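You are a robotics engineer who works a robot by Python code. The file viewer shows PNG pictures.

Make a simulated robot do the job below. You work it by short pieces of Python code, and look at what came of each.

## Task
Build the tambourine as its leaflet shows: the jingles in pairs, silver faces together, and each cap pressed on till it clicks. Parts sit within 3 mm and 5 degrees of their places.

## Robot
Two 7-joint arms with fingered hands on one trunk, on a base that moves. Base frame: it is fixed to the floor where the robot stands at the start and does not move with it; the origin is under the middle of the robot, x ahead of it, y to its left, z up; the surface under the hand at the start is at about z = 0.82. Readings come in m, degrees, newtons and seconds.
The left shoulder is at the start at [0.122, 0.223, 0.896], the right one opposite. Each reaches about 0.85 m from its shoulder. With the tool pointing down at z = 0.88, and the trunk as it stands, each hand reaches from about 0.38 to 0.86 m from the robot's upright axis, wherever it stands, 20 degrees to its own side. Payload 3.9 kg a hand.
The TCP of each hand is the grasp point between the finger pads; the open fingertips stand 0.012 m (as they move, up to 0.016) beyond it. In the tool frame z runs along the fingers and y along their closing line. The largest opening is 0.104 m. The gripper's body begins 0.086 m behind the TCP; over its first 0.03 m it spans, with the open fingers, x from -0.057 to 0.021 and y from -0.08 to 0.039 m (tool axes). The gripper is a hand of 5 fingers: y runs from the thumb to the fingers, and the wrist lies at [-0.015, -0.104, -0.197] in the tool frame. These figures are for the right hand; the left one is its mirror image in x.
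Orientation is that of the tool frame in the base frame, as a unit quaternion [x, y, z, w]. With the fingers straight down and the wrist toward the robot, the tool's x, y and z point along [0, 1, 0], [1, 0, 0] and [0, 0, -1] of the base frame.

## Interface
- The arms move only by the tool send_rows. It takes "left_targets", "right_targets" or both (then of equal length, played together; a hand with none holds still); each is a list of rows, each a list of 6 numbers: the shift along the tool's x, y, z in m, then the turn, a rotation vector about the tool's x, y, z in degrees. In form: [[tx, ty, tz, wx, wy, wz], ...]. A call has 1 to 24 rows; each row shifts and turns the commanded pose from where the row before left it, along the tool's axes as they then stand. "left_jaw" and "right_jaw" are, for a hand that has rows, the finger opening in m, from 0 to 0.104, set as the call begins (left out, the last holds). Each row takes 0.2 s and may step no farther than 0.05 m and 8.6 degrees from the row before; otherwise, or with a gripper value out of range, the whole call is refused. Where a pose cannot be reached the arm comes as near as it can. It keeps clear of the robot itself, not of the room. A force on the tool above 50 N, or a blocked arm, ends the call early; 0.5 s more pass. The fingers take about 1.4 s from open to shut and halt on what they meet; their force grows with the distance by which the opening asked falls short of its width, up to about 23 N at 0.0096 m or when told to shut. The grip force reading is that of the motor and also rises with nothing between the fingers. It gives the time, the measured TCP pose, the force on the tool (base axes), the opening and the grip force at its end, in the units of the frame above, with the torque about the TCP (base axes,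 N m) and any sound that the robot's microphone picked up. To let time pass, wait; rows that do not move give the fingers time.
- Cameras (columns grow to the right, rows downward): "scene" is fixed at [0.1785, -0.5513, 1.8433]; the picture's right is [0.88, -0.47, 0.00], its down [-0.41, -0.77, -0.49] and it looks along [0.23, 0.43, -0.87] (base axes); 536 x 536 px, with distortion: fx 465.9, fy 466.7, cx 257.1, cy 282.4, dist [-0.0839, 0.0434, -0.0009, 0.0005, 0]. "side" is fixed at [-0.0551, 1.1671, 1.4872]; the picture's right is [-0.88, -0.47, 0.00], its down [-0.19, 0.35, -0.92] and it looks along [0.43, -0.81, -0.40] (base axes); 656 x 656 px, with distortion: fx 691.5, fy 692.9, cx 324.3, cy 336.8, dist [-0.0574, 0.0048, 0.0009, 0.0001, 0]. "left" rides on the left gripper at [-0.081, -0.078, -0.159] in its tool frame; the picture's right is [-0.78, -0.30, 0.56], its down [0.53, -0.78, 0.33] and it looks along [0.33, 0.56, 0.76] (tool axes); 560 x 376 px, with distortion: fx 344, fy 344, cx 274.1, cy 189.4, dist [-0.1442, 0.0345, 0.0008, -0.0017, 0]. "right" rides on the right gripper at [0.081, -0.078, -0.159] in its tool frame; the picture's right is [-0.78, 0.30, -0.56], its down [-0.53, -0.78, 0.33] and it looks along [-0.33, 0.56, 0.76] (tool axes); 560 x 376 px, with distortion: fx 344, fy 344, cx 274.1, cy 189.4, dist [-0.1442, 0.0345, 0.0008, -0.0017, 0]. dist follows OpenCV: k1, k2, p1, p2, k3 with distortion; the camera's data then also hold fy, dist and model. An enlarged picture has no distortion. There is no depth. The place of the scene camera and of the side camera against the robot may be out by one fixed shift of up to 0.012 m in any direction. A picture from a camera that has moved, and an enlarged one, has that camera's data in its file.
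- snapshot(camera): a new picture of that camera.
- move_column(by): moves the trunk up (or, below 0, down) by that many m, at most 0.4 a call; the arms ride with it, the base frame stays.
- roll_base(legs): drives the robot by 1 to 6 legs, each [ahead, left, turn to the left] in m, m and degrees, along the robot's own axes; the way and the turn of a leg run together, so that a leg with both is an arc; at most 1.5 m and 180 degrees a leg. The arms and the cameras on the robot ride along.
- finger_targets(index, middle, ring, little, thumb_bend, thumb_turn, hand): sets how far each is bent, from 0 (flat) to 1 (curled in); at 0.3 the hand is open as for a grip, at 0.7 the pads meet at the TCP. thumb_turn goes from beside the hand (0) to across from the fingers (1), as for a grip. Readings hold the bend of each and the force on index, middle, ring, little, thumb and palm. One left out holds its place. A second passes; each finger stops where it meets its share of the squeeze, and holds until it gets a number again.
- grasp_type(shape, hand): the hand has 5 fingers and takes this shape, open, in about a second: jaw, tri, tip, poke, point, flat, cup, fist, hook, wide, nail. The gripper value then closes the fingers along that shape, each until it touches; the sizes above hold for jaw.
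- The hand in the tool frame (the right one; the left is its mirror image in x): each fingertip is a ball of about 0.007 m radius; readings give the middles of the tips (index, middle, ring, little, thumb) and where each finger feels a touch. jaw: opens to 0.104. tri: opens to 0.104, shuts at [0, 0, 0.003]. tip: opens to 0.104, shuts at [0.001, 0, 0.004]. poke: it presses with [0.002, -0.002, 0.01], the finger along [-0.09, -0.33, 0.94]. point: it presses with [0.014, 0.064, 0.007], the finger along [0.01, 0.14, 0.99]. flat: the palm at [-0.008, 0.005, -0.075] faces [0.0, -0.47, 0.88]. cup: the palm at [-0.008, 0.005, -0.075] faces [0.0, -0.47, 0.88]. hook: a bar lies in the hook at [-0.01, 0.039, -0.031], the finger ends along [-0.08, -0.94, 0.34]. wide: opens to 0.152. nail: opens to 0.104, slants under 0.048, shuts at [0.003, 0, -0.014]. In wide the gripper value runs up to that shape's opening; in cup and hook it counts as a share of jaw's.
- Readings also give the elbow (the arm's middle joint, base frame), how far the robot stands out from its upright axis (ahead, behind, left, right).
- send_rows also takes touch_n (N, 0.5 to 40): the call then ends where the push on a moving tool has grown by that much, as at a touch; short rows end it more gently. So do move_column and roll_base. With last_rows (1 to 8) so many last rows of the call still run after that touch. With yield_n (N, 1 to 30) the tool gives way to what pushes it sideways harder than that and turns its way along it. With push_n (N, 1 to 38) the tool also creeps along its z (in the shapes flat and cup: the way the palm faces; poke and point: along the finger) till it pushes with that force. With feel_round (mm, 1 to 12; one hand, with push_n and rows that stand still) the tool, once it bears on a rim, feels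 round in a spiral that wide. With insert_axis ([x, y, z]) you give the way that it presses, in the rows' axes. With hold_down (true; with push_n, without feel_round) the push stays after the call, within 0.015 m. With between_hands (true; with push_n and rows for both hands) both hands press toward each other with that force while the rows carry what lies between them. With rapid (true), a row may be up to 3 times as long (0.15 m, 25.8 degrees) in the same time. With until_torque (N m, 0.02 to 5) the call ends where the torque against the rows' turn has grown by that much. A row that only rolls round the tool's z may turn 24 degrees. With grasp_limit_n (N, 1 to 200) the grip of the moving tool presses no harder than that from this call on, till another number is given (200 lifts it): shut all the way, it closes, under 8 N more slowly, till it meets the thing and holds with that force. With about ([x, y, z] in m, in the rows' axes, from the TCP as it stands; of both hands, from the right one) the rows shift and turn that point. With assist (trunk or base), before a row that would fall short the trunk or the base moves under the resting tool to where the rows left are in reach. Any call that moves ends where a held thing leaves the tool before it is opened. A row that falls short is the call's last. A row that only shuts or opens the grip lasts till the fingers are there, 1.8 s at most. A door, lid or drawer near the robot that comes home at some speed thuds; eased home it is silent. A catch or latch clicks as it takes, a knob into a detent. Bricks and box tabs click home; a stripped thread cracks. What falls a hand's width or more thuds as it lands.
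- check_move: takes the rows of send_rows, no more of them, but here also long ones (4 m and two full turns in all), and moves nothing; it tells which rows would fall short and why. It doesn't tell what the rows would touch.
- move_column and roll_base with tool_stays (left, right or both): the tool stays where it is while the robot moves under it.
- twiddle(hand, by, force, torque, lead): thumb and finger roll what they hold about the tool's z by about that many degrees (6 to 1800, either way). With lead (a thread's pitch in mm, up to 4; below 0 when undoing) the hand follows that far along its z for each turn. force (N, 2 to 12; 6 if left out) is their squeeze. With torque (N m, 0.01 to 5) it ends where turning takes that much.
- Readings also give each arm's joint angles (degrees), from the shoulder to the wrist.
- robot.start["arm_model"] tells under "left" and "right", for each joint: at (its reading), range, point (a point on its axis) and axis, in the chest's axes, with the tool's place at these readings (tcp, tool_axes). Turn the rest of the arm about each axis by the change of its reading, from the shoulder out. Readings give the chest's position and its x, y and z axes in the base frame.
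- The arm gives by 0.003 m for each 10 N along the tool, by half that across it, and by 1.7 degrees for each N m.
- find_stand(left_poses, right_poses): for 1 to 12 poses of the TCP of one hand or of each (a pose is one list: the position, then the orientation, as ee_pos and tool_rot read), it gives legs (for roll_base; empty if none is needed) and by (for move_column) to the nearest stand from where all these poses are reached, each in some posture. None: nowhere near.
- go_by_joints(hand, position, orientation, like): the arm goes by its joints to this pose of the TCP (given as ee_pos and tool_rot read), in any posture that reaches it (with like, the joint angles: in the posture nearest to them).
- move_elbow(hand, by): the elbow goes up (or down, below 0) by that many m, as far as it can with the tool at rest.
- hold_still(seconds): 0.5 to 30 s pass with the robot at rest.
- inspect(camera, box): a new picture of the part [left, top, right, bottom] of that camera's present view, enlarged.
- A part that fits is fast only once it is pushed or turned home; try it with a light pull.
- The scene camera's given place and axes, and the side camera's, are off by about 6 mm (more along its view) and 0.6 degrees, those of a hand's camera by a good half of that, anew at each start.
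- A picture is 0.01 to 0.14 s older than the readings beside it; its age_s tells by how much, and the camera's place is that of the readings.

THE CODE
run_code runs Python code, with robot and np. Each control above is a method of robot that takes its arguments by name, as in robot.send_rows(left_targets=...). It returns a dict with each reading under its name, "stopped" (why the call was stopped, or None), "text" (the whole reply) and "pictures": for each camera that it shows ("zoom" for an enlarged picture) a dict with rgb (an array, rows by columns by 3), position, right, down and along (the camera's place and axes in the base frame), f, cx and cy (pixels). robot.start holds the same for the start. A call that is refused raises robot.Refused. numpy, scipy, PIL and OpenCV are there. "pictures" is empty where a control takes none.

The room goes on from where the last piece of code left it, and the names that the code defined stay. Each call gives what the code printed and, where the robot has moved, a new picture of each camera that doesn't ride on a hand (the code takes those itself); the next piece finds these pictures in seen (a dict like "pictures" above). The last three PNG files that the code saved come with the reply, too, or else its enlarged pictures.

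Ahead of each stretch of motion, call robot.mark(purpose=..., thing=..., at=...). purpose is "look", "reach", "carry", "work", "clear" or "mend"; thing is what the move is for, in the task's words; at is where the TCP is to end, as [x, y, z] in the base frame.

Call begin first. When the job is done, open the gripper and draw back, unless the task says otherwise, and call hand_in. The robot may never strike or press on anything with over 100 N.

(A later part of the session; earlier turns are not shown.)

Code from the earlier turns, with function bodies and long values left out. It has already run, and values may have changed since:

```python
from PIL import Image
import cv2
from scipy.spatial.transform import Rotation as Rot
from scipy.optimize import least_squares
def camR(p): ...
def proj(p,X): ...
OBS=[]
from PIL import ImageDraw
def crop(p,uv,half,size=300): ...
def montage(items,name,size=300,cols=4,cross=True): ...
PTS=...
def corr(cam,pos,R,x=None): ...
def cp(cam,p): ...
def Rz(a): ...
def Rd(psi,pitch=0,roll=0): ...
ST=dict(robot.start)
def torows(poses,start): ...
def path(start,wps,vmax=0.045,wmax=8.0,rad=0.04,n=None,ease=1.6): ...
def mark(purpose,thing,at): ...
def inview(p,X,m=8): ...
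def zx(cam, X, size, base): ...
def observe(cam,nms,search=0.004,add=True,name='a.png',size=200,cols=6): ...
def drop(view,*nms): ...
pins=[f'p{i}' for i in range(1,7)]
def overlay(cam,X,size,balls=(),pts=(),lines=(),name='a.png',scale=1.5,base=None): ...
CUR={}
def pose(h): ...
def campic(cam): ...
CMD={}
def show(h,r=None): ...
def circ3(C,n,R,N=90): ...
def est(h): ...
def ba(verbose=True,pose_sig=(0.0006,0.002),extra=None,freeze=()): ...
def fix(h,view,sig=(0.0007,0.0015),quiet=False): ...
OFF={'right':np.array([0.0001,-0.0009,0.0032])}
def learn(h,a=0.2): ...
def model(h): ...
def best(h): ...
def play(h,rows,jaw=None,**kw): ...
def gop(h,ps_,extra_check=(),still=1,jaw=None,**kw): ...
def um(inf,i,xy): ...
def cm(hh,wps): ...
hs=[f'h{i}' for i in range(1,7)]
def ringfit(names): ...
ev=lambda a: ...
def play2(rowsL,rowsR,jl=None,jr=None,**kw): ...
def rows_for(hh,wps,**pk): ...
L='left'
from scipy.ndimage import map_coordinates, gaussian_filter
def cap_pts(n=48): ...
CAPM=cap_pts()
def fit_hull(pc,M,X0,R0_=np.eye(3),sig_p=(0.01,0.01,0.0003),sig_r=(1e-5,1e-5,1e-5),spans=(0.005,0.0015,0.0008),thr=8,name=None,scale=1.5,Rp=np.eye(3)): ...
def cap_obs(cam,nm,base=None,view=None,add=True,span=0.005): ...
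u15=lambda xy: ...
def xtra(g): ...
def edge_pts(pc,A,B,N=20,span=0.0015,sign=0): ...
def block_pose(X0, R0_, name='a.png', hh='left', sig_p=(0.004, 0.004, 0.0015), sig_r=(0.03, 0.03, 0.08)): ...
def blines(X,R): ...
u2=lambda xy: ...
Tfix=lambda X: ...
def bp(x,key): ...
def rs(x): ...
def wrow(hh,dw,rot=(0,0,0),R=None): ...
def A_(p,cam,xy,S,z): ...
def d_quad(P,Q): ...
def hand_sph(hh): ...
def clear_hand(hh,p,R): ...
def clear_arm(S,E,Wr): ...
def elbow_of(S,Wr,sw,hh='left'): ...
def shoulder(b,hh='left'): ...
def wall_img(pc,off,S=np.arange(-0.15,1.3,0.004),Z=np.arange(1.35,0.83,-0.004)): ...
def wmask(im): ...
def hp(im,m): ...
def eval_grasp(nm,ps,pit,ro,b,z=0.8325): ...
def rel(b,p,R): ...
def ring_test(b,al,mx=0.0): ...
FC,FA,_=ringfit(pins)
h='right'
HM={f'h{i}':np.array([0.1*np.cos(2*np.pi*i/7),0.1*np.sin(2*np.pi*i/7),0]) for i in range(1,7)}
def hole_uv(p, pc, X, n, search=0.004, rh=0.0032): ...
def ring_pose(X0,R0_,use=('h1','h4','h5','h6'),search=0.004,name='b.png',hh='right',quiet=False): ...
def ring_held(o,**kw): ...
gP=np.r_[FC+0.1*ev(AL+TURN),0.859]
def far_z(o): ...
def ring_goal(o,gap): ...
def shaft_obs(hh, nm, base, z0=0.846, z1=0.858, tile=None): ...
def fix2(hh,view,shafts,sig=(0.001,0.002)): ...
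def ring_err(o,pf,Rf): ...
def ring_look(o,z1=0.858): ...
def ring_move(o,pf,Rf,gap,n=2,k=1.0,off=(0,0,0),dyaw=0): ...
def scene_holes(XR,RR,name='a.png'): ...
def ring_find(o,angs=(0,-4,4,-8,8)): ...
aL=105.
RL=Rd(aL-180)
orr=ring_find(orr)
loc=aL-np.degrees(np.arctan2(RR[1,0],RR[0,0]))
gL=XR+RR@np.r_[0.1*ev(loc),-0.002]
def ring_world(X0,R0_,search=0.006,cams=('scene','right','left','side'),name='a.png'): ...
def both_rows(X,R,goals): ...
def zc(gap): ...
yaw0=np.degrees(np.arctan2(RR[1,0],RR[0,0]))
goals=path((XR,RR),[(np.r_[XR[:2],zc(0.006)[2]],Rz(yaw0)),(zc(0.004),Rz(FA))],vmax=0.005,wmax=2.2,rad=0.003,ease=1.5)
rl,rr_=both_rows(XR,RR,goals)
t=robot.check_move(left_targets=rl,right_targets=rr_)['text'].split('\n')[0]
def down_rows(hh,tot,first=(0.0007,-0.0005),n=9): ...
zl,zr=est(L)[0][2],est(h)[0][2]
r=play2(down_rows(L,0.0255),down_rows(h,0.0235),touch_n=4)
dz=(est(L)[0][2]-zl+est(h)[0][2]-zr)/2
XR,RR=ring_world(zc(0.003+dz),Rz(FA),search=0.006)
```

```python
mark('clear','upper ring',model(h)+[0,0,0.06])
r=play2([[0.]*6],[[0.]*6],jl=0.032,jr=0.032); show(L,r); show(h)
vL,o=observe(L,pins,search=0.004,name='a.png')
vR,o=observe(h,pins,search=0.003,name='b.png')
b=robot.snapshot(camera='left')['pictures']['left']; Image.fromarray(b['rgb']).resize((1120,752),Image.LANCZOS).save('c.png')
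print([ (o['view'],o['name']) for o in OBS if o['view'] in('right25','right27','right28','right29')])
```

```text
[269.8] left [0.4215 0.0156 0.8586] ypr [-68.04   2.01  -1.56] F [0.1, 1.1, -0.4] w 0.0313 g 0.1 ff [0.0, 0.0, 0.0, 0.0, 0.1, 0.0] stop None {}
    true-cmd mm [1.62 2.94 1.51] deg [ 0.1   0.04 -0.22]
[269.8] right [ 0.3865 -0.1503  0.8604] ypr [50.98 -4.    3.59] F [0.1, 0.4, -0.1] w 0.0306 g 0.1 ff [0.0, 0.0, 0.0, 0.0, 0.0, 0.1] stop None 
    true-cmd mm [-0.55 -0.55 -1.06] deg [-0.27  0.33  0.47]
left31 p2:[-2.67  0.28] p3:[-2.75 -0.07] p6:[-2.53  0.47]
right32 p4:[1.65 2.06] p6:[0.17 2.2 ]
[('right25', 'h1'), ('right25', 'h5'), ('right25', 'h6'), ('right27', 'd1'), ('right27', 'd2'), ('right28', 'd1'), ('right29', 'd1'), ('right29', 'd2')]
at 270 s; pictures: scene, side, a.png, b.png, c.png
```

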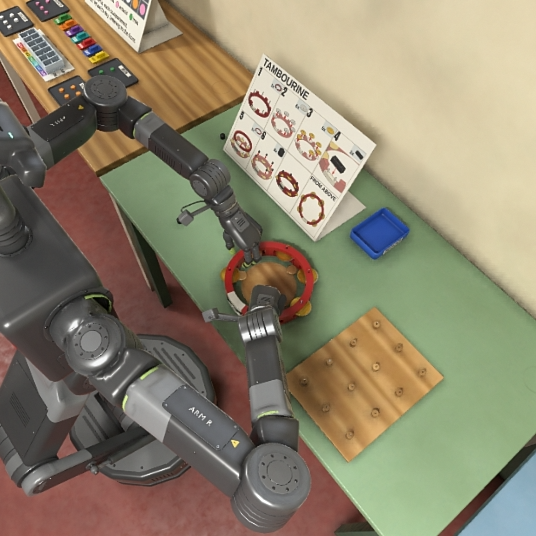

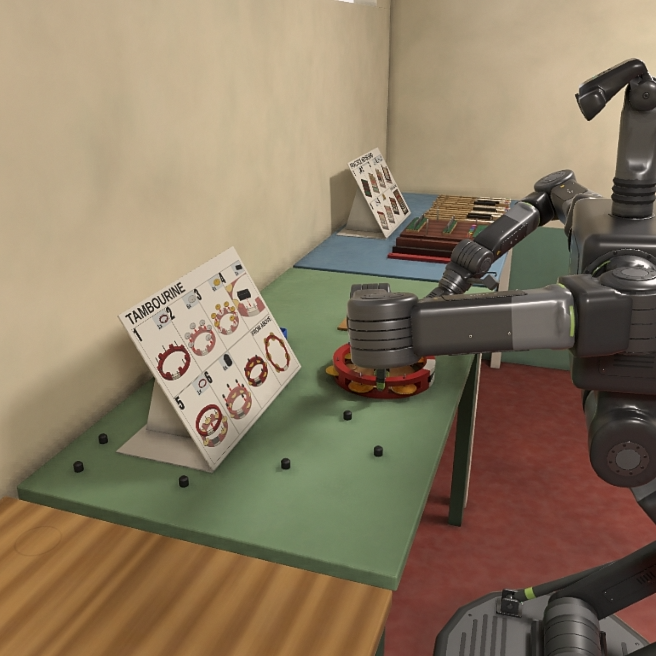

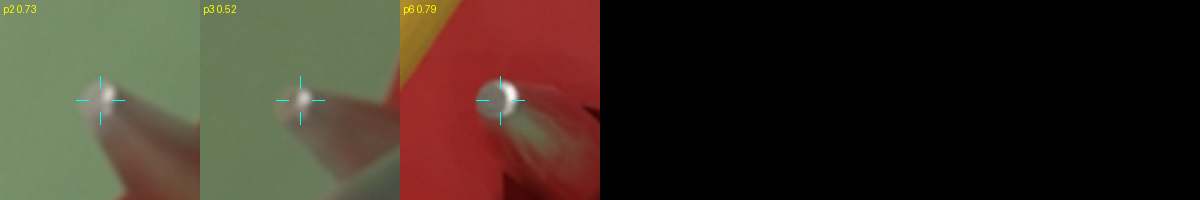

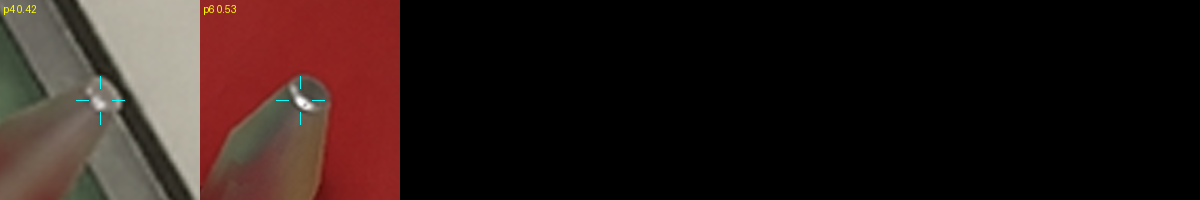

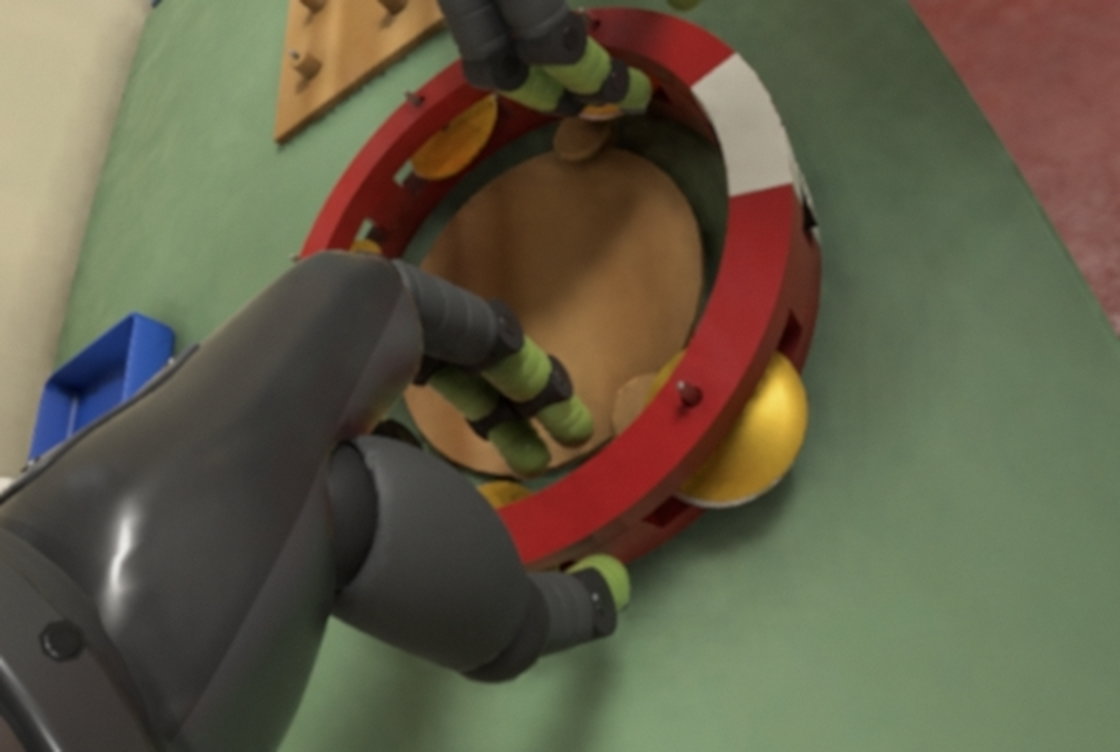

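```python
drop('right28'); drop('right32')
OFF[L]=0.5*(est(L)[0]-CMD[L][0])
ZG=0.8325; RC=Rd(-45); gC=np.r_[PTS['c1'][:2],ZG]
p=model(L); rl,psl=rows_for(L,[(np.r_[p[:2],0.905],None),(np.r_[gC[:2],0.90],RC),(gC+[0,0,0.022],RC)],vmax=0.035,wmax=8,rad=0.025,ease=2)
p=model(h); rrr,psr=rows_for(h,[(np.r_[p[:2],0.91],Rd(48)),(np.array([0.47,-0.36,0.96]),Rd(5))],vmax=0.045,wmax=8,rad=0.03,ease=2)
n=max(len(rl),len(rrr)); t=robot.check_move(left_targets=rl+[[0.]*6]*(n-len(rl)),right_targets=rrr+[[0.]*6]*(n-len(rrr)))['text'].split('\n')[0]; print(len(rl),len(rrr),t)
if t.startswith('every row'):
    mark('reach','cap',gC)
    r=play2(rl+[[0.]*6],rrr,jl=0.030); show(L,r); show(h); learn(L); print(ST['left_joint angles'])
    v,o=observe('scene',pins,search=0.002,add=False,name='b.png')
    o=cap_obs('left','c1',view='left_c1',span=0.006); o['im'].resize((840,564)).save('a.png')
    overlay('scene',zc(-0.02),0.11,name='c.png',scale=1.7)
```

```text
8 9 every row is in reach
[272.0] left [0.4421 0.1256 0.8552] ypr [-45.05  -0.16   0.03] F [0.6, 0.1, 0.1] w 0.0295 g 0.2 ff [0.0, 0.0, 0.0, 0.0, 0.0, 0.0] stop None {}
    true-cmd mm [0.86 1.99 0.99] deg [-0.09 -0.14 -0.05]
[272.0] right [ 0.4695 -0.3576  0.9598] ypr [ 5.34  0.41 -0.34] F [0.9, -0.1, 0.1] w 0.0306 g 0.1 ff [0.1, 0.0, 0.1, 0.0, 0.0, 0.0] stop None 
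    true-cmd mm [-0.49  2.41 -0.16] deg [-0.38  0.38  0.34]
[90.4, 34.0, -106.2, 104.5, 69.5, -38.0, 22.3]
scene33 p1:[-0.84  0.03] p2:[-0.72  0.26] p3:[-0.69  0.19]
   left c1 [-2.15 -1.79 -0.04] k 99 rms 0.09 bias 0.03
at 272 s; pictures: scene, side, b.png, a.png, c.png
```

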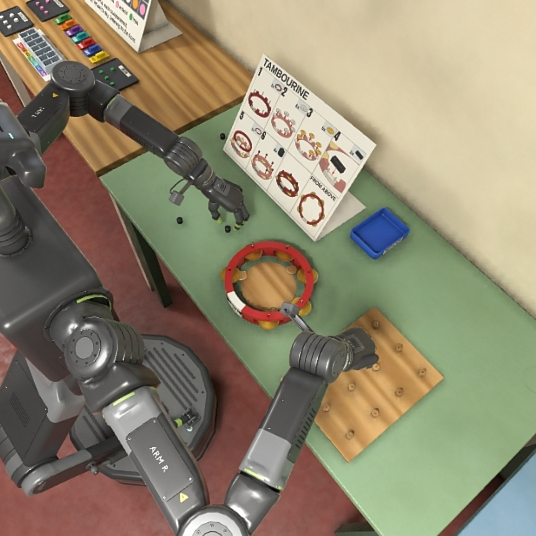

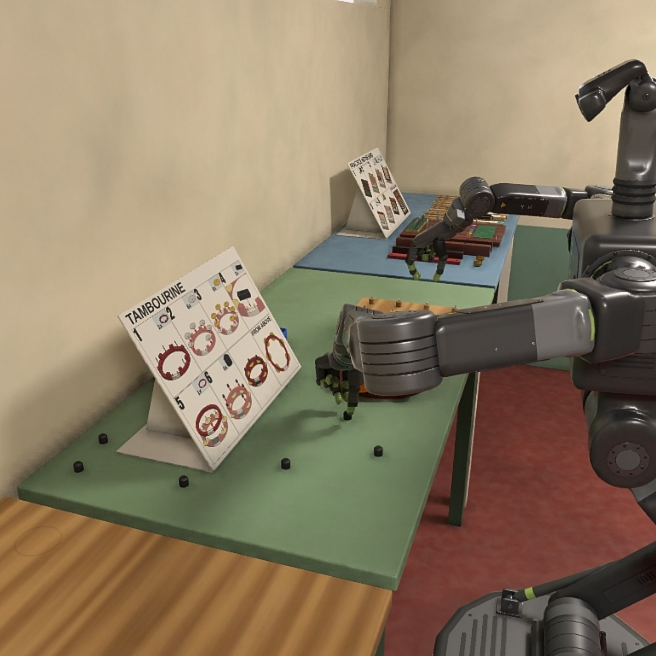

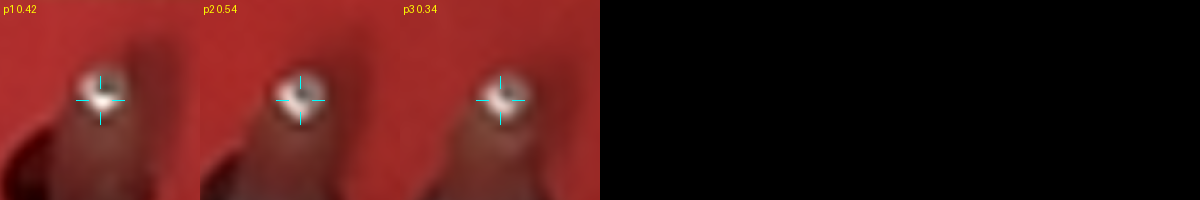

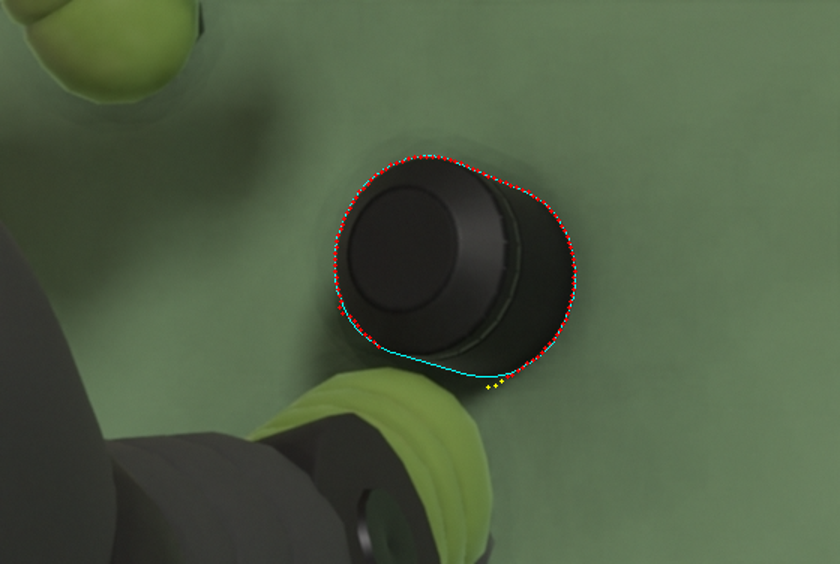

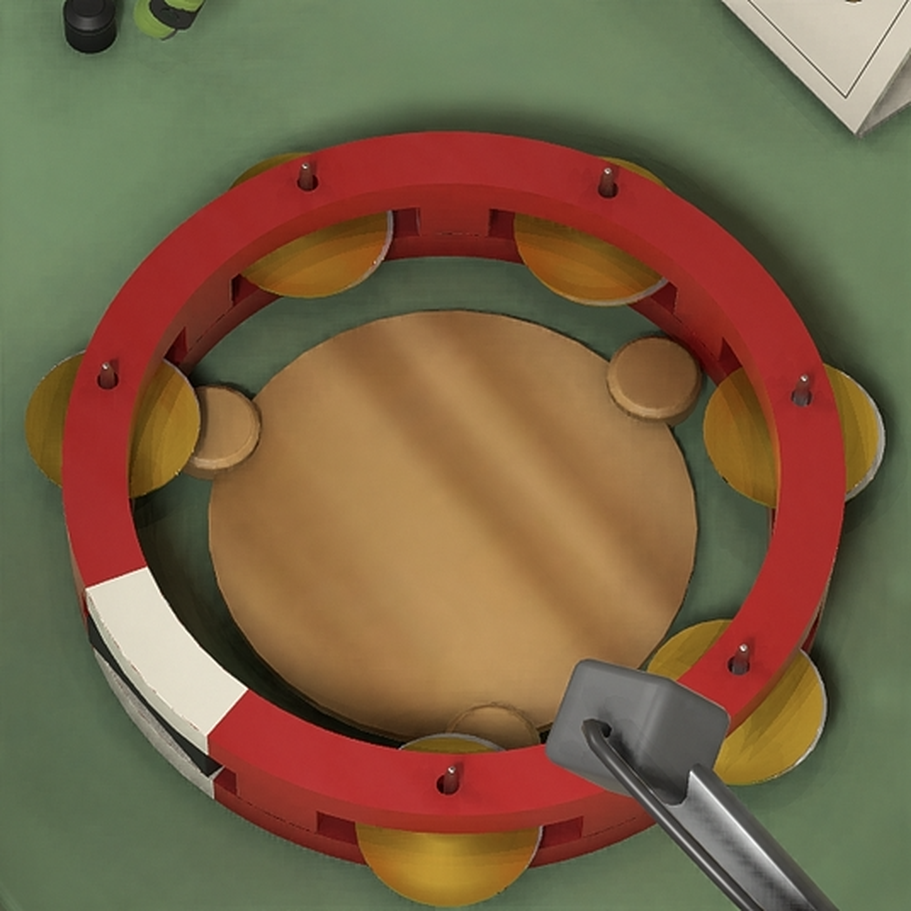

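```python
FS=np.array([-0.00055,0.00035,0])
for o in OBS:
    if o['view']=='left31': o['pos']=o['pos']-FS
ba(extra=xtra)
for n in pins+['d1','d2']: PTS[n]=PTS[n]+FS
def cap_now(X0,R0_=np.eye(3),name='a.png',free=False,span=0.005,sz=0.0005):
    p=zx(L,X0-[0,0,0.005],0.02,campic(L)); pc=cp(L,p)
    o=fit_hull(pc,CAPM,np.array(X0),R0_,sig_p=(0.01,0.01,sz),sig_r=(0.1,0.1,1e-5) if free else (1e-5,)*3,spans=(span,0.0015,0.0008),name=name)
    tp,tR=pose(L); o['Xt']=(o['X']-tp)@tR; o['Rt']=tR.T@o['R']; o['Bt']=o['Xt']-0.015*o['Rt'][:,2]
    print('   cap',o['X'].round(4),'top in tool',(o['Xt']*1000).round(1),'tilt',np.degrees(o['R'][:2,2]).round(1),'k',o['k'],'rms',round(o['rms']*1000,2)); return o
oc=cap_now(PTS['c1']); print(PTS['c1'],ST['left_fingertips'])
p,R=pose(L); ft=np.array(ST['left_fingertips'])
overlay(L,p,0.035,balls=[(p+R@ft[i],0.007) for i in(0,1,4)],name='b.png')
```

```text
scene [ -9.   9. -12.] [-0.22  0.07 -0.25] +- [1.6 1.5 1.1] [0.07 0.08 0.05] rms mm 0.1
side [12.5 -1.4 -0.7] [ 0.07 -0.16 -0.  ] +- [1.7 1.2 1.7] [0.04 0.06 0.07] rms mm 0.28
right [-2.3  4.4  0.4] [-0.03  0.09 -0.1 ] +- [0.5 0.4 0.5] [0.06 0.06 0.06] rms mm 0.07
left [-1.6 -0.7  1.2] [0.06 0.04 0.07] +- [0.7 0.6 0.8] [0.11 0.12 0.1 ] rms mm 0.06
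R 0.024935186721383677 cost 48.423005245906424 149
 out side0 g00 [ 0.3 -0.9]
 out side0 g01 [ 0.6 -0.8]
   cap [0.4409 0.1236 0.8335] top in tool [-2.3  0.4 21.7] tilt [-0. -0.] k 98 rms 0.06
[0.4415 0.1244 0.8335] [[-0.0093, 0.022, 0.0048], [0.0084, 0.022, 0.0035], [0.0248, -0.0075, -0.055], [0.0358, -0.0086, -0.062], [0.0007, -0.0233, 0.0027]]
at 272 s; pictures: a.png, b.png
```

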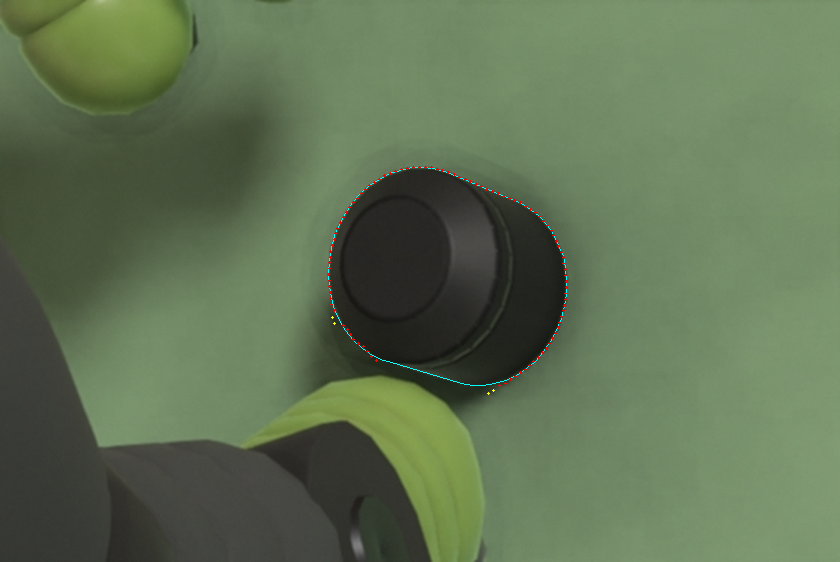

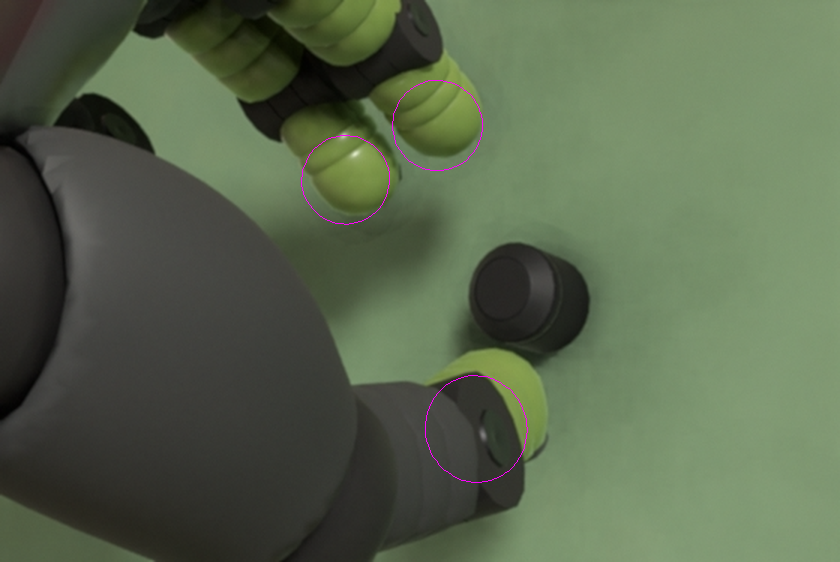

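```python
GC=np.array([-0.0008,0.0018,-0.0013])
def cap_grip(oc,force=10,name='a.png'):
    d=oc['Xt']-GC; dw=CMD[L][1]@(d*[0.75,0.75,1]); zt=0.5*(best(L)[2]+dw[2])+0.5*ZG; dw[2]=zt-best(L)[2]
    a=np.r_[dw[:2],dw[2]*0.4]; b=dw-a
    r=play(L,[wrow(L,a),wrow(L,b*0.65),wrow(L,b*0.35)]); learn(L)
    r=play(L,[[0.]*6],jaw=0.002,grasp_limit_n=force); show(L,r); print(ST['left_fingertips'])
    tp,tR=pose(L); return cap_now(np.r_[(tp+tR@GC)[:2],0.8337],name=name,free=True,span=0.004)
oc=cap_grip(oc)
overlay('side',oc['X'],0.01,name='b.png',scale=1.3)
```

```text
[273.6] left [0.4404 0.1249 0.8347] ypr [-45.02  -0.29  -0.05] F [-0.1, -0.4, 3.2] w 0.0141 g 0.0 ff [1.3, 0.0, 0.1, 0.1, 1.4, 0.0] stop None {'left_touch': [[-0.005, 0.0149, 0.0121], None, None, None, [-0.0044, -0.0194, 0.0115]]}
    true-cmd mm [0.66 1.4  3.11] deg [-0.24 -0.17 -0.02]
[[-0.0094, 0.0131, 0.0046], [0.0088, 0.0125, 0.0043], [0.0248, -0.0075, -0.055], [0.0358, -0.0086, -0.062], [-0.001, -0.0158, 0.0029]]
   cap [0.4417 0.1223 0.8337] top in tool [-0.9  2.7  1. ] tilt [-1.  -2.9] k 67 rms 0.12
at 274 s; pictures: scene, side, a.png, b.png
```

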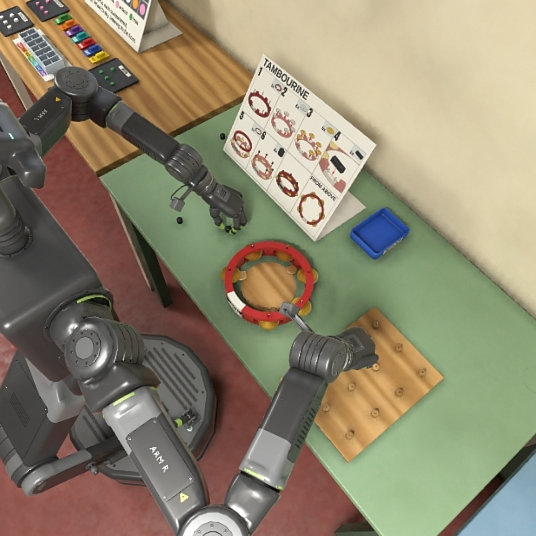

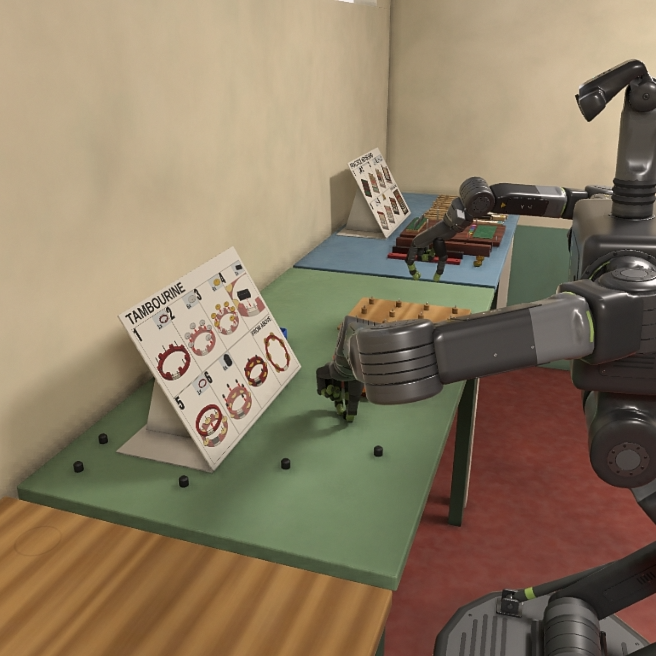

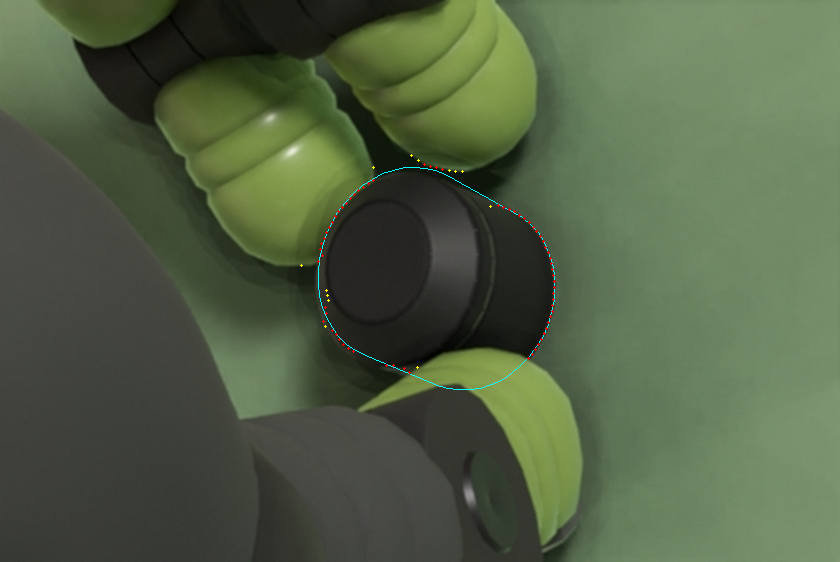

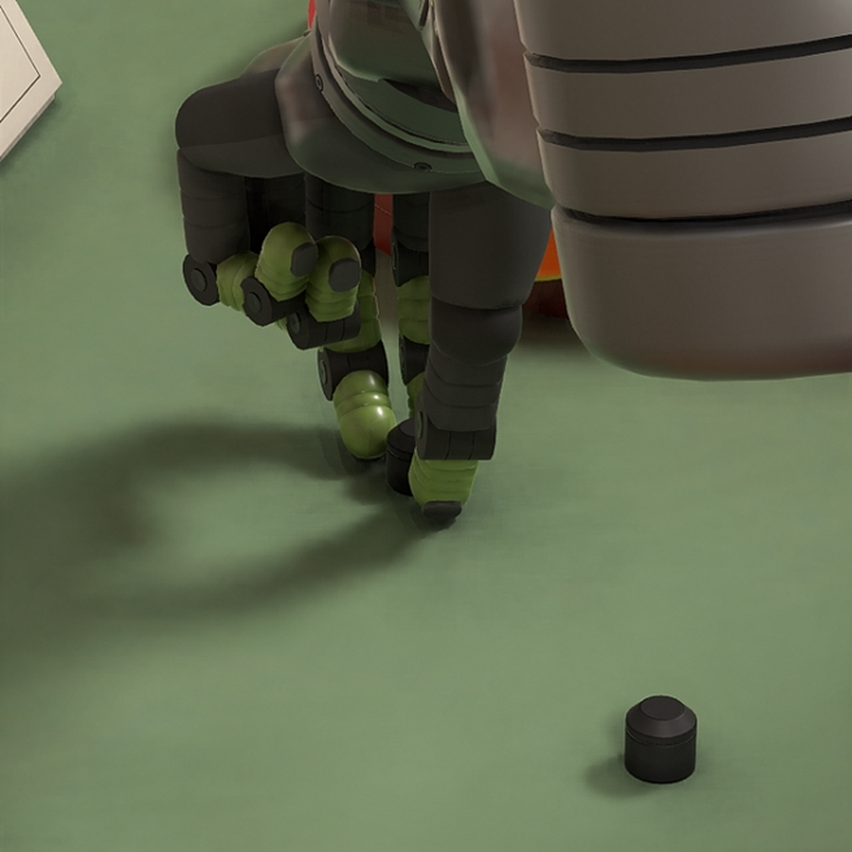

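```python
print(ST['left_ee_pos'],CMD[L][0],OFF[L],ST['chest position'],ST['chest axes'])
r=play(L,[wrow(L,[0,0,0.0025])]); show(L,r); print(ST['left_ee_pos'])
if ST['left_grasp_force']<6:
    r=play(L,[[0.]*6],jaw=0.0,grasp_limit_n=10); show(L,r)
print(ST['left_fingertips'])
tp,tR=pose(L); oc=cap_now(np.r_[(tp+tR@GC)[:2],0.8337],free=True,span=0.004,sz=0.004)
```

```text
[0.4424, 0.1231, 0.8328] [0.4397 0.1235 0.8316] [0.0012 0.0009 0.0007] [-0.0137, -0.0055, 1.1579] [[0.9738, 0.2213, -0.0521], [-0.2215, 0.9752, 0.0016], [0.0512, 0.01, 0.9986]]
[274.4] left [0.4395 0.1269 0.8354] ypr [-45.05  -0.04   0.11] F [-1.3, 0.1, 0.2] w 0.0092 g 10.0 ff [5.5, 5.0, 0.0, 0.0, 8.4, 0.0] stop None {'left_touch': [[-0.006, 0.0045, 0.003], [0.005, 0.0062, 0.0032], None, None, [0.0005, -0.0067, 0.0007]]}
    true-cmd mm [-0.21  3.35  1.3 ] deg [ 0.05 -0.11 -0.05]
[0.4396, 0.1253, 0.8337]
[[-0.0086, 0.0088, 0.0035], [0.0103, 0.0087, 0.0031], [0.0248, -0.0076, -0.0591], [0.0355, -0.0081, -0.0656], [-0.0007, -0.0124, 0.0019]]
   cap [0.4409 0.1248 0.8359] top in tool [-0.5  2.4 -0.5] tilt [-5.1  0.5] k 73 rms 0.12
at 274 s; pictures: scene, side, a.png
```

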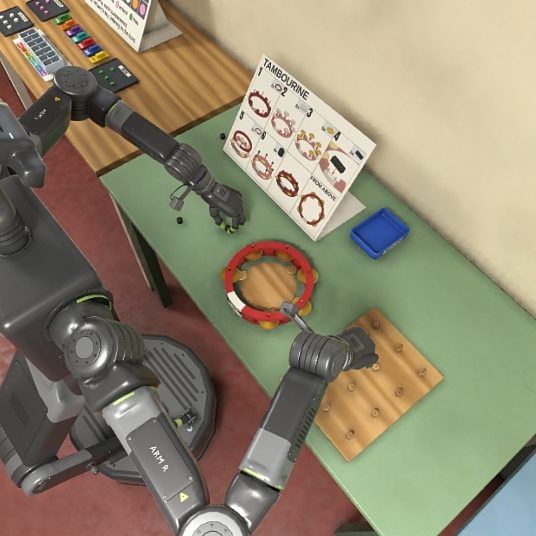

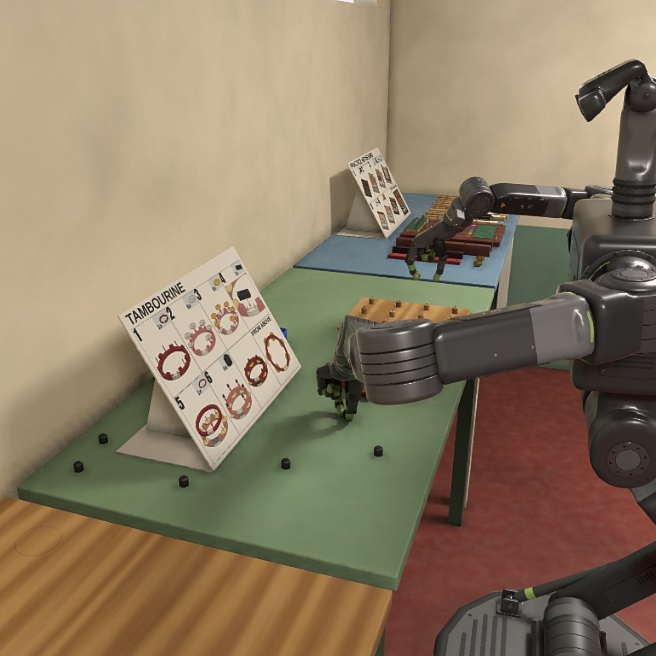

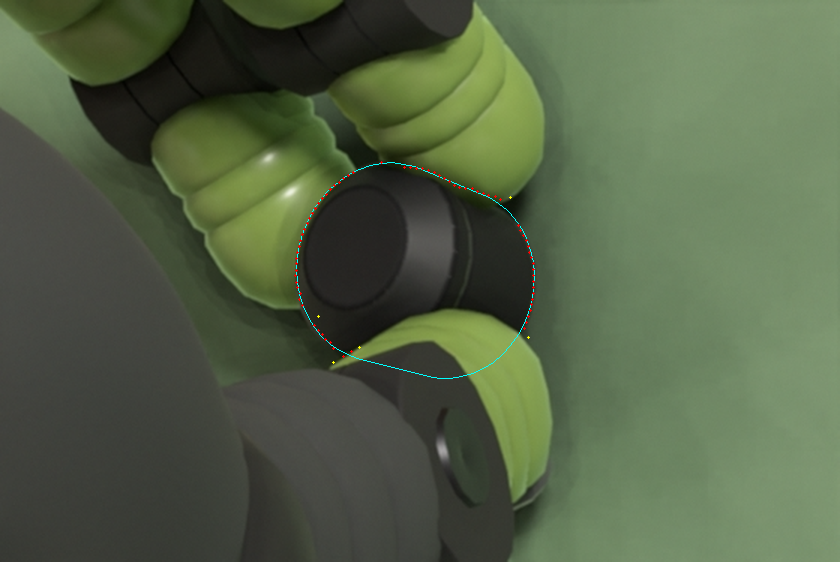

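```python
def cap_carry(oc,pin,R,gap=0.013,top=0.905,via=()):
    p=model(L); R1=CMD[L][1]; tgt=PTS[pin]+[0,0,gap]-R@oc['Bt']
    mark('carry','cap',tgt-[0,0,gap+0.0085])
    ps_=path((p,R1),[(np.r_[p[:2],top],R1)]+list(via)+[(np.r_[tgt[:2],top+0.006],R),(tgt,R)],vmax=0.042,wmax=8,rad=0.03,ease=2.2)
    gop(L,ps_,extra_check=[(tgt-[0,0,0.03],R)])
    return cap_look(oc,pin)
def cap_look(oc,pin,names=None):
    tp,tR=pose(L); oc=cap_now(tp+tR@oc['Xt'],tR@oc['Rt'],free=True,span=0.002,sz=0.002)
    v,o=observe(L,names or OPENP,search=0.004,name='b.png'); pf,Rf=fix(L,v,sig=(0.0012,0.002)); e=pf+Rf@oc['Bt']-PTS[pin]
    print('   bottom - pin',(e*1000).round(1),'by reading',((best(L)+Rf@oc['Bt']-PTS[pin])*1000).round(1)); return oc,e,pf,Rf,o
OPENP=list(pins)
oc,e,pf,Rf,o=cap_carry(oc,'p1',Rd(-45))
def cap_views(oc,pf,Rf,pin,name='c.png'):
    X=pf+Rf@oc['Xt']; R=Rf@oc['Rt']; ims=[]
    for cam in('scene','side'):
        pz,_=overlay(cam,X-[0,0,0.015],0.01,name=None); pc=cp(cam,pz); k=pz['f']/((X-pc['position'])@camR(pc)[:,2]); c0=proj(pc,X-[0,0,0.015])[0]
        c,s=crop(dict(rgb=(255*(pz['rgb']/255.)**0.65).astype(np.uint8)),c0,0.028*k,600); im=Image.fromarray(c); d=ImageDraw.Draw(im); T=lambda Y:[tuple(v) for v in (proj(pc,Y)-c0)*s+300]
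        for rr0,zz in((0.005,0),(0.008,-0.015)): d.line(T(circ3(X+zz*R[:,2],R[:,2],rr0)),fill=(0,255,255))
        u,v=T(PTS[pin])[0]; d.line([u-5,v,u+5,v],fill=(255,255,0)); d.line([u,v-5,u,v+5],fill=(255,255,0)); ims.append(np.array(im))
    Image.fromarray(np.concatenate(ims,1)).save(name)
cap_views(oc,pf,Rf,'p1')
```

```text
[277.1] left [ 0.4031 -0.1638  0.8937] ypr [-45.04  -0.06   0.11] F [-0.2, 0.3, 0.8] w 0.0081 g 10.5 ff [6.0, 5.9, 0.0, 0.0, 8.8, 0.0] stop None {'left_touch': [[-0.0065, 0.0051, 0.0033], [0.0052, 0.0057, 0.0041], None, None, [0.0001, -0.0072, 0.0019]]}
    true-cmd mm [-0.48  0.69 -0.23] deg [ 0.03 -0.12 -0.04]
    rows 12 err mm [-1.5 -1.1 -1.3]
   cap [ 0.4076 -0.1661  0.8917] top in tool [1.6 4.8 2.1] tilt [ 1.3 -1.9] k 51 rms 0.13
left34 p2:[-0.59 -0.12]
   fix mm [0.4 1.  0.4] deg [ 0.   -0.01  0.01] res [0.1 0.1]
   bottom - pin [0.4 0.4 9.4] by reading [ 0.5 -0.3  9.4]
at 277 s; pictures: scene, side, a.png, b.png, c.png
```

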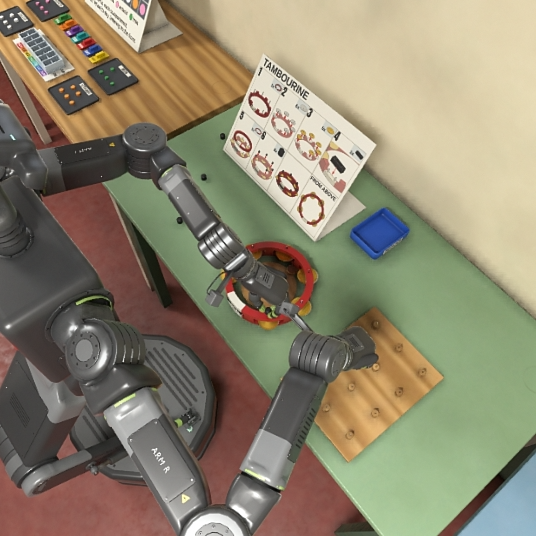

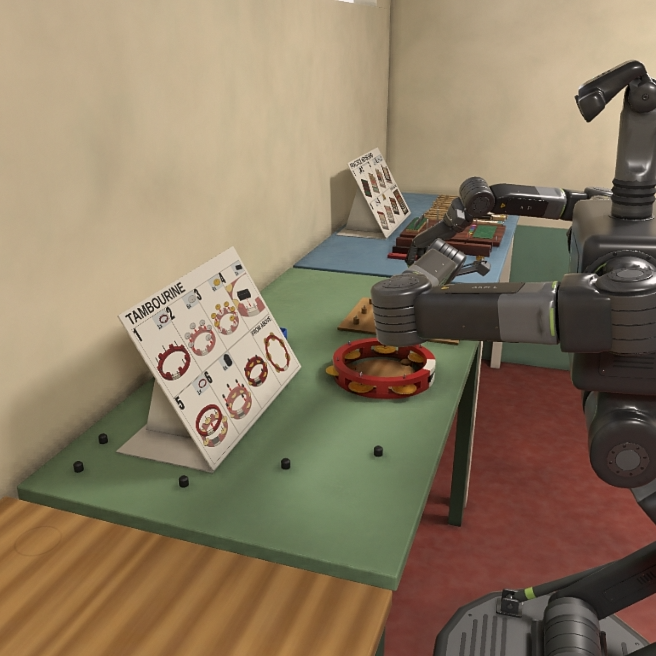

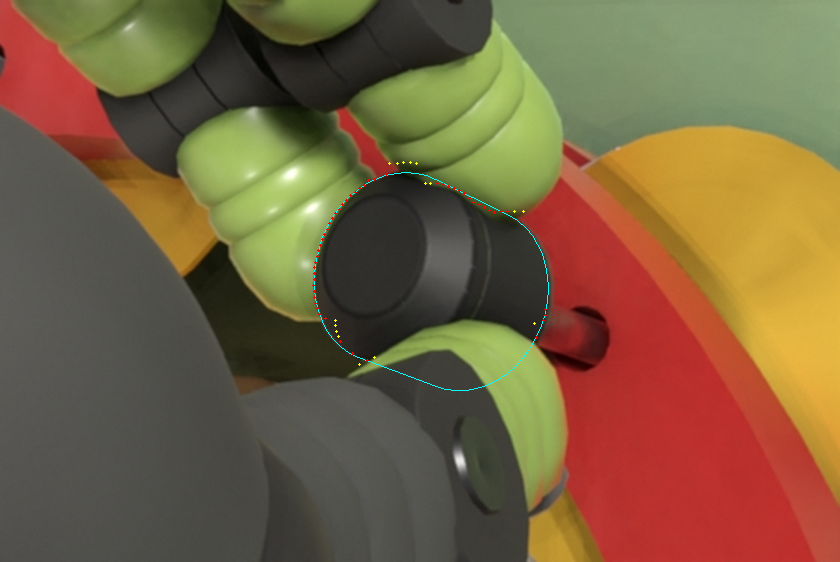

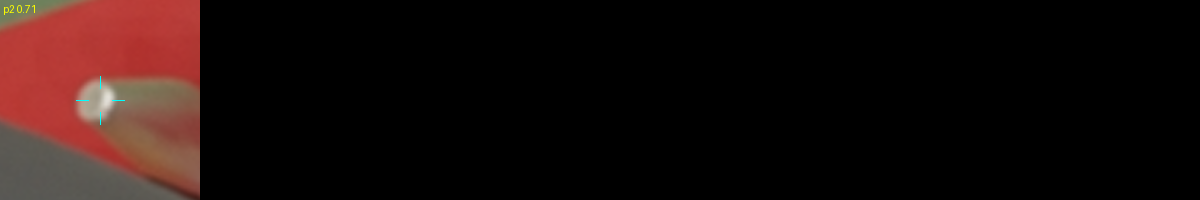

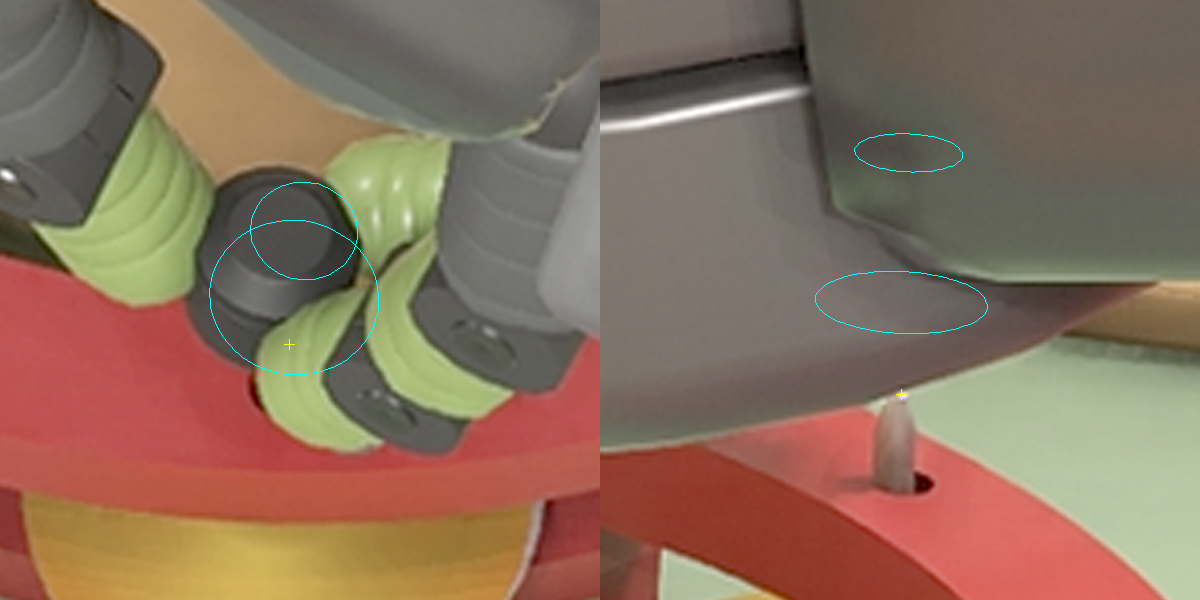

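```python
def top_uv(p,pc,X,n,search=0.004):
    g=np.log(gaussian_filter(p['rgb'].astype(float).mean(2),0.8)+25); gy,gx=np.gradient(g); u0=proj(pc,X)[0]; d=proj(pc,circ3(X,n,0.005,48)[:-1])-u0; k=p['f']/((X-pc['position'])@camR(pc)[:,2])
    tg=np.roll(d,-1,0)-np.roll(d,1,0); N=np.c_[tg[:,1],-tg[:,0]]; N/=np.linalg.norm(N,axis=1)[:,None]; gm=gaussian_filter(p['rgb'].astype(float).max(2),0.8); c=u0
    for sp,st in((search*k,1.0),(1.5,0.2)):
        S=np.arange(-sp,sp+1e-6,st); a,b=np.meshgrid(S,S); C=c+np.c_[a.ravel(),b.ravel()]; sm=lambda im,f=1:map_coordinates(im,[C[:,1,None]+f*d[:,1],C[:,0,None]+f*d[:,0]],order=1,mode='nearest')
        G=np.abs(sm(gx)*N[:,0]+sm(gy)*N[:,1]); flat=np.std(np.c_[sm(g,0.75),sm(g,0.4)],axis=1); dark=(sm(gm,0.75)<95).mean(1)
        sc_=np.sqrt(np.minimum(G,0.03)).mean(1)*dark**3-1.0*flat; c=C[sc_.argmax()]
    return c,sc_.max()
def hull_edges(pc,Wp,k,span):
    g=gaussian_filter(pc['rgb'].astype(float).max(2),0.9); uv=proj(pc,Wp); hull=cv2.convexHull(uv.astype(np.float32),returnPoints=False)[:,0]; A=hull; B=np.roll(hull,-1); c0=uv[hull].mean(0); S=[]
    per=np.linalg.norm(uv[B]-uv[A],axis=1); cum=np.r_[0,np.cumsum(per)]
    for s in np.linspace(0,cum[-1],90,endpoint=False):
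        i=min(np.searchsorted(cum,s,side='right')-1,len(A)-1); u=(s-cum[i])/max(per[i],1e-9); d=(uv[B[i]]-uv[A[i]])/max(per[i],1e-9); n=np.array([d[1],-d[0]]); q=uv[A[i]]*(1-u)+uv[B[i]]*u
        if n@(q-c0)<0: n=-n
        ts=np.arange(-span*k-0.0007*k-1,span*k+0.0007*k+1,0.25); pr=map_coordinates(g,[q[1]+ts*n[1],q[0]+ts*n[0]],order=1,mode='nearest'); w=max(int(0.0004*k/0.25),5)
        gr=(np.log(pr[2*w:]+15)-np.log(pr[:-2*w]+15))*(pr[:-2*w]<75); j=gr.argmax()
        if pr[j+2*w]-pr[j]<18 or j in(0,len(gr)-1): continue
        seg=pr[max(j-w//2,0):j+2*w+w//2+1]; mid=(seg[0]+seg[-1])/2; kk=np.argmax(seg>mid)
        if kk==0: continue
        t=ts[max(j-w//2,0)+kk-1]+0.25*(mid-seg[kk-1])/(seg[kk]-seg[kk-1]); S.append((A[i],B[i],u,n,q+t*n))
    if len(S)<5: return None
    return [np.array([s[i] for s in S]) for i in range(5)]
def cap_joint(oc,pin,cams=('left','scene'),name='a.png',names=None,shaft=True,zsig=0.001,stile=None):
    tp,tR=pose(L); X0=tp+tR@oc['Xt']; R0_=tR@oc['Rt']; V={}
    for cam in cams:
        p=zx(cam,X0-[0,0,0.008],0.02 if cam=='left' else 0.01,campic(cam)); pc=cp(cam,p); uv,q=top_uv(p,pc,X0,R0_[:,2]); V[cam]=[p,pc,p['f']/((X0-pc['position'])@camR(pc)[:,2]),uv,q,None]
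    v,o=observe(L,[n for n in (names or OPENP) if n!=pin],search=0.004,name='b.png'); ob=[o_ for o_ in OBS if o_['view']==v]; cpos,cR=corr(L,CUR[L][0],CUR[L][1])
    sh=[shaft_obs(L,pin,campic(L),z0=0.8600,z1=0.8630,tile=stile)] if shaft else []
    # x: cap shift in the left camera's world (3), tilt (2), left camera's shift (3)
    Rr=lambda x:Rot.from_rotvec([x[3],x[4],0]).as_matrix()@R0_; Wc=lambda x,cam,M:X0+x[:3]+(x[5:8] if cam!='left' else 0)+np.atleast_2d(M)@Rr(x).T
    s0=0.5*(np.array(ST['left_ee_pos'])-tp)
    def rs(x):
        r=[x[:2]/0.004,[x[2]/zsig],(Rr(x)[:2,2])/0.04,(x[5:8]-s0)/0.0012]
        for o_ in ob: w=(PTS[o_['name']]-x[5:8]-cpos)@cR; r.append((w[:2]/w[2]-o_['n'])*w[2]/0.00025)
        for Xs,pc,uv,n,k in sh: r.append([(proj(pc,Xs-x[5:8])[0]-uv)@n/k/0.0002])
        for cam,(p,pc,k,uv,q,ed) in V.items():
            if q>0.05: r.append((proj(pc,Wc(x,cam,[0,0,0]))[0]-uv)/k/(0.0001 if cam=='left' else 0.0002))
            if ed is not None: a,b,u,N,E=ed; w=proj(pc,Wc(x,cam,CAPM)); r.append(((w[a]*(1-u[:,None])+w[b]*u[:,None]-E)*N).sum(1)/k/(0.0003 if cam=='left' else 0.0005))
        return np.concatenate(r)
    x=least_squares(rs,np.zeros(8),x_scale=0.001,loss='soft_l1').x
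    for span in(0.001,0.0006):
        for cam in V: V[cam][5]=hull_edges(V[cam][1],Wc(x,cam,CAPM),V[cam][2],span)
        x=least_squares(rs,x,x_scale=0.001,loss='cauchy').x
    o=dict(X=X0+x[:3]+x[5:8],R=Rr(x),Xt=(X0+x[:3]-tp)@tR,Rt=tR.T@Rr(x)); o['Bt']=o['Xt']-0.015*o['Rt'][:,2]; e=o['X']-0.015*o['R'][:,2]-PTS[pin]
    print('   cap top in tool',(o['Xt']*1000).round(1),'tilt',np.degrees(o['R'][:2,2]).round(1),'cam shift',(x[5:8]*1000).round(1),'q',[round(V[c][4],2) for c in V],'| bottom - pin',(e*1000).round(1))
    ims=[]
    for cam,(p,pc,k,uv,q,ed) in V.items():
        c0=proj(pc,Wc(x,cam,[0,0,-0.012]))[0]; c,s=crop(dict(rgb=(255*(p['rgb']/255.)**0.65).astype(np.uint8)),c0,0.022*k,500); im=Image.fromarray(c); d=ImageDraw.Draw(im); T=lambda U:[tuple(w) for w in (np.atleast_2d(U)-c0)*s+250]
        w=proj(pc,Wc(x,cam,CAPM)); hl=cv2.convexHull(w.astype(np.float32))[:,0]; d.line(T(np.r_[hl,hl[:1]]),fill=(0,255,255)); d.line(T(w[:48]),fill=(0,255,255))
        sft=x[5:8] if cam=='left' else 0; d.line(T(proj(pc,np.array([PTS[pin],PTS[pin]-[0,0,0.0085]])-sft)),fill=(255,255,0))
        for u_,v_ in T(np.r_[[uv],ed[4]] if ed is not None else uv): d.ellipse([u_-1,v_-1,u_+1,v_+1],fill=(255,0,255))
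        ims.append(np.array(im))
    if name: Image.fromarray(np.concatenate(ims,1)).save(name)
    return o,e
oc0=dict(Xt=np.array([0.0002,0.0034,-0.0006]),Rt=Rd(-45).T)
tl=[]; oc,e=cap_joint(oc0,'p1',stile=tl); montage(tl,'c.png',200,2);
```

```text
left35 p2:[-0.57 -0.12]
   cap top in tool [ 0.2  3.4 -0.6] tilt [ 1.3 -2.3] cam shift [-0.1 -0.1  0.4] q [np.float64(0.16), np.float64(0.16)] | bottom - pin [-2.3  0.2 12.5]
at 277 s; pictures: b.png, a.png, c.png
```

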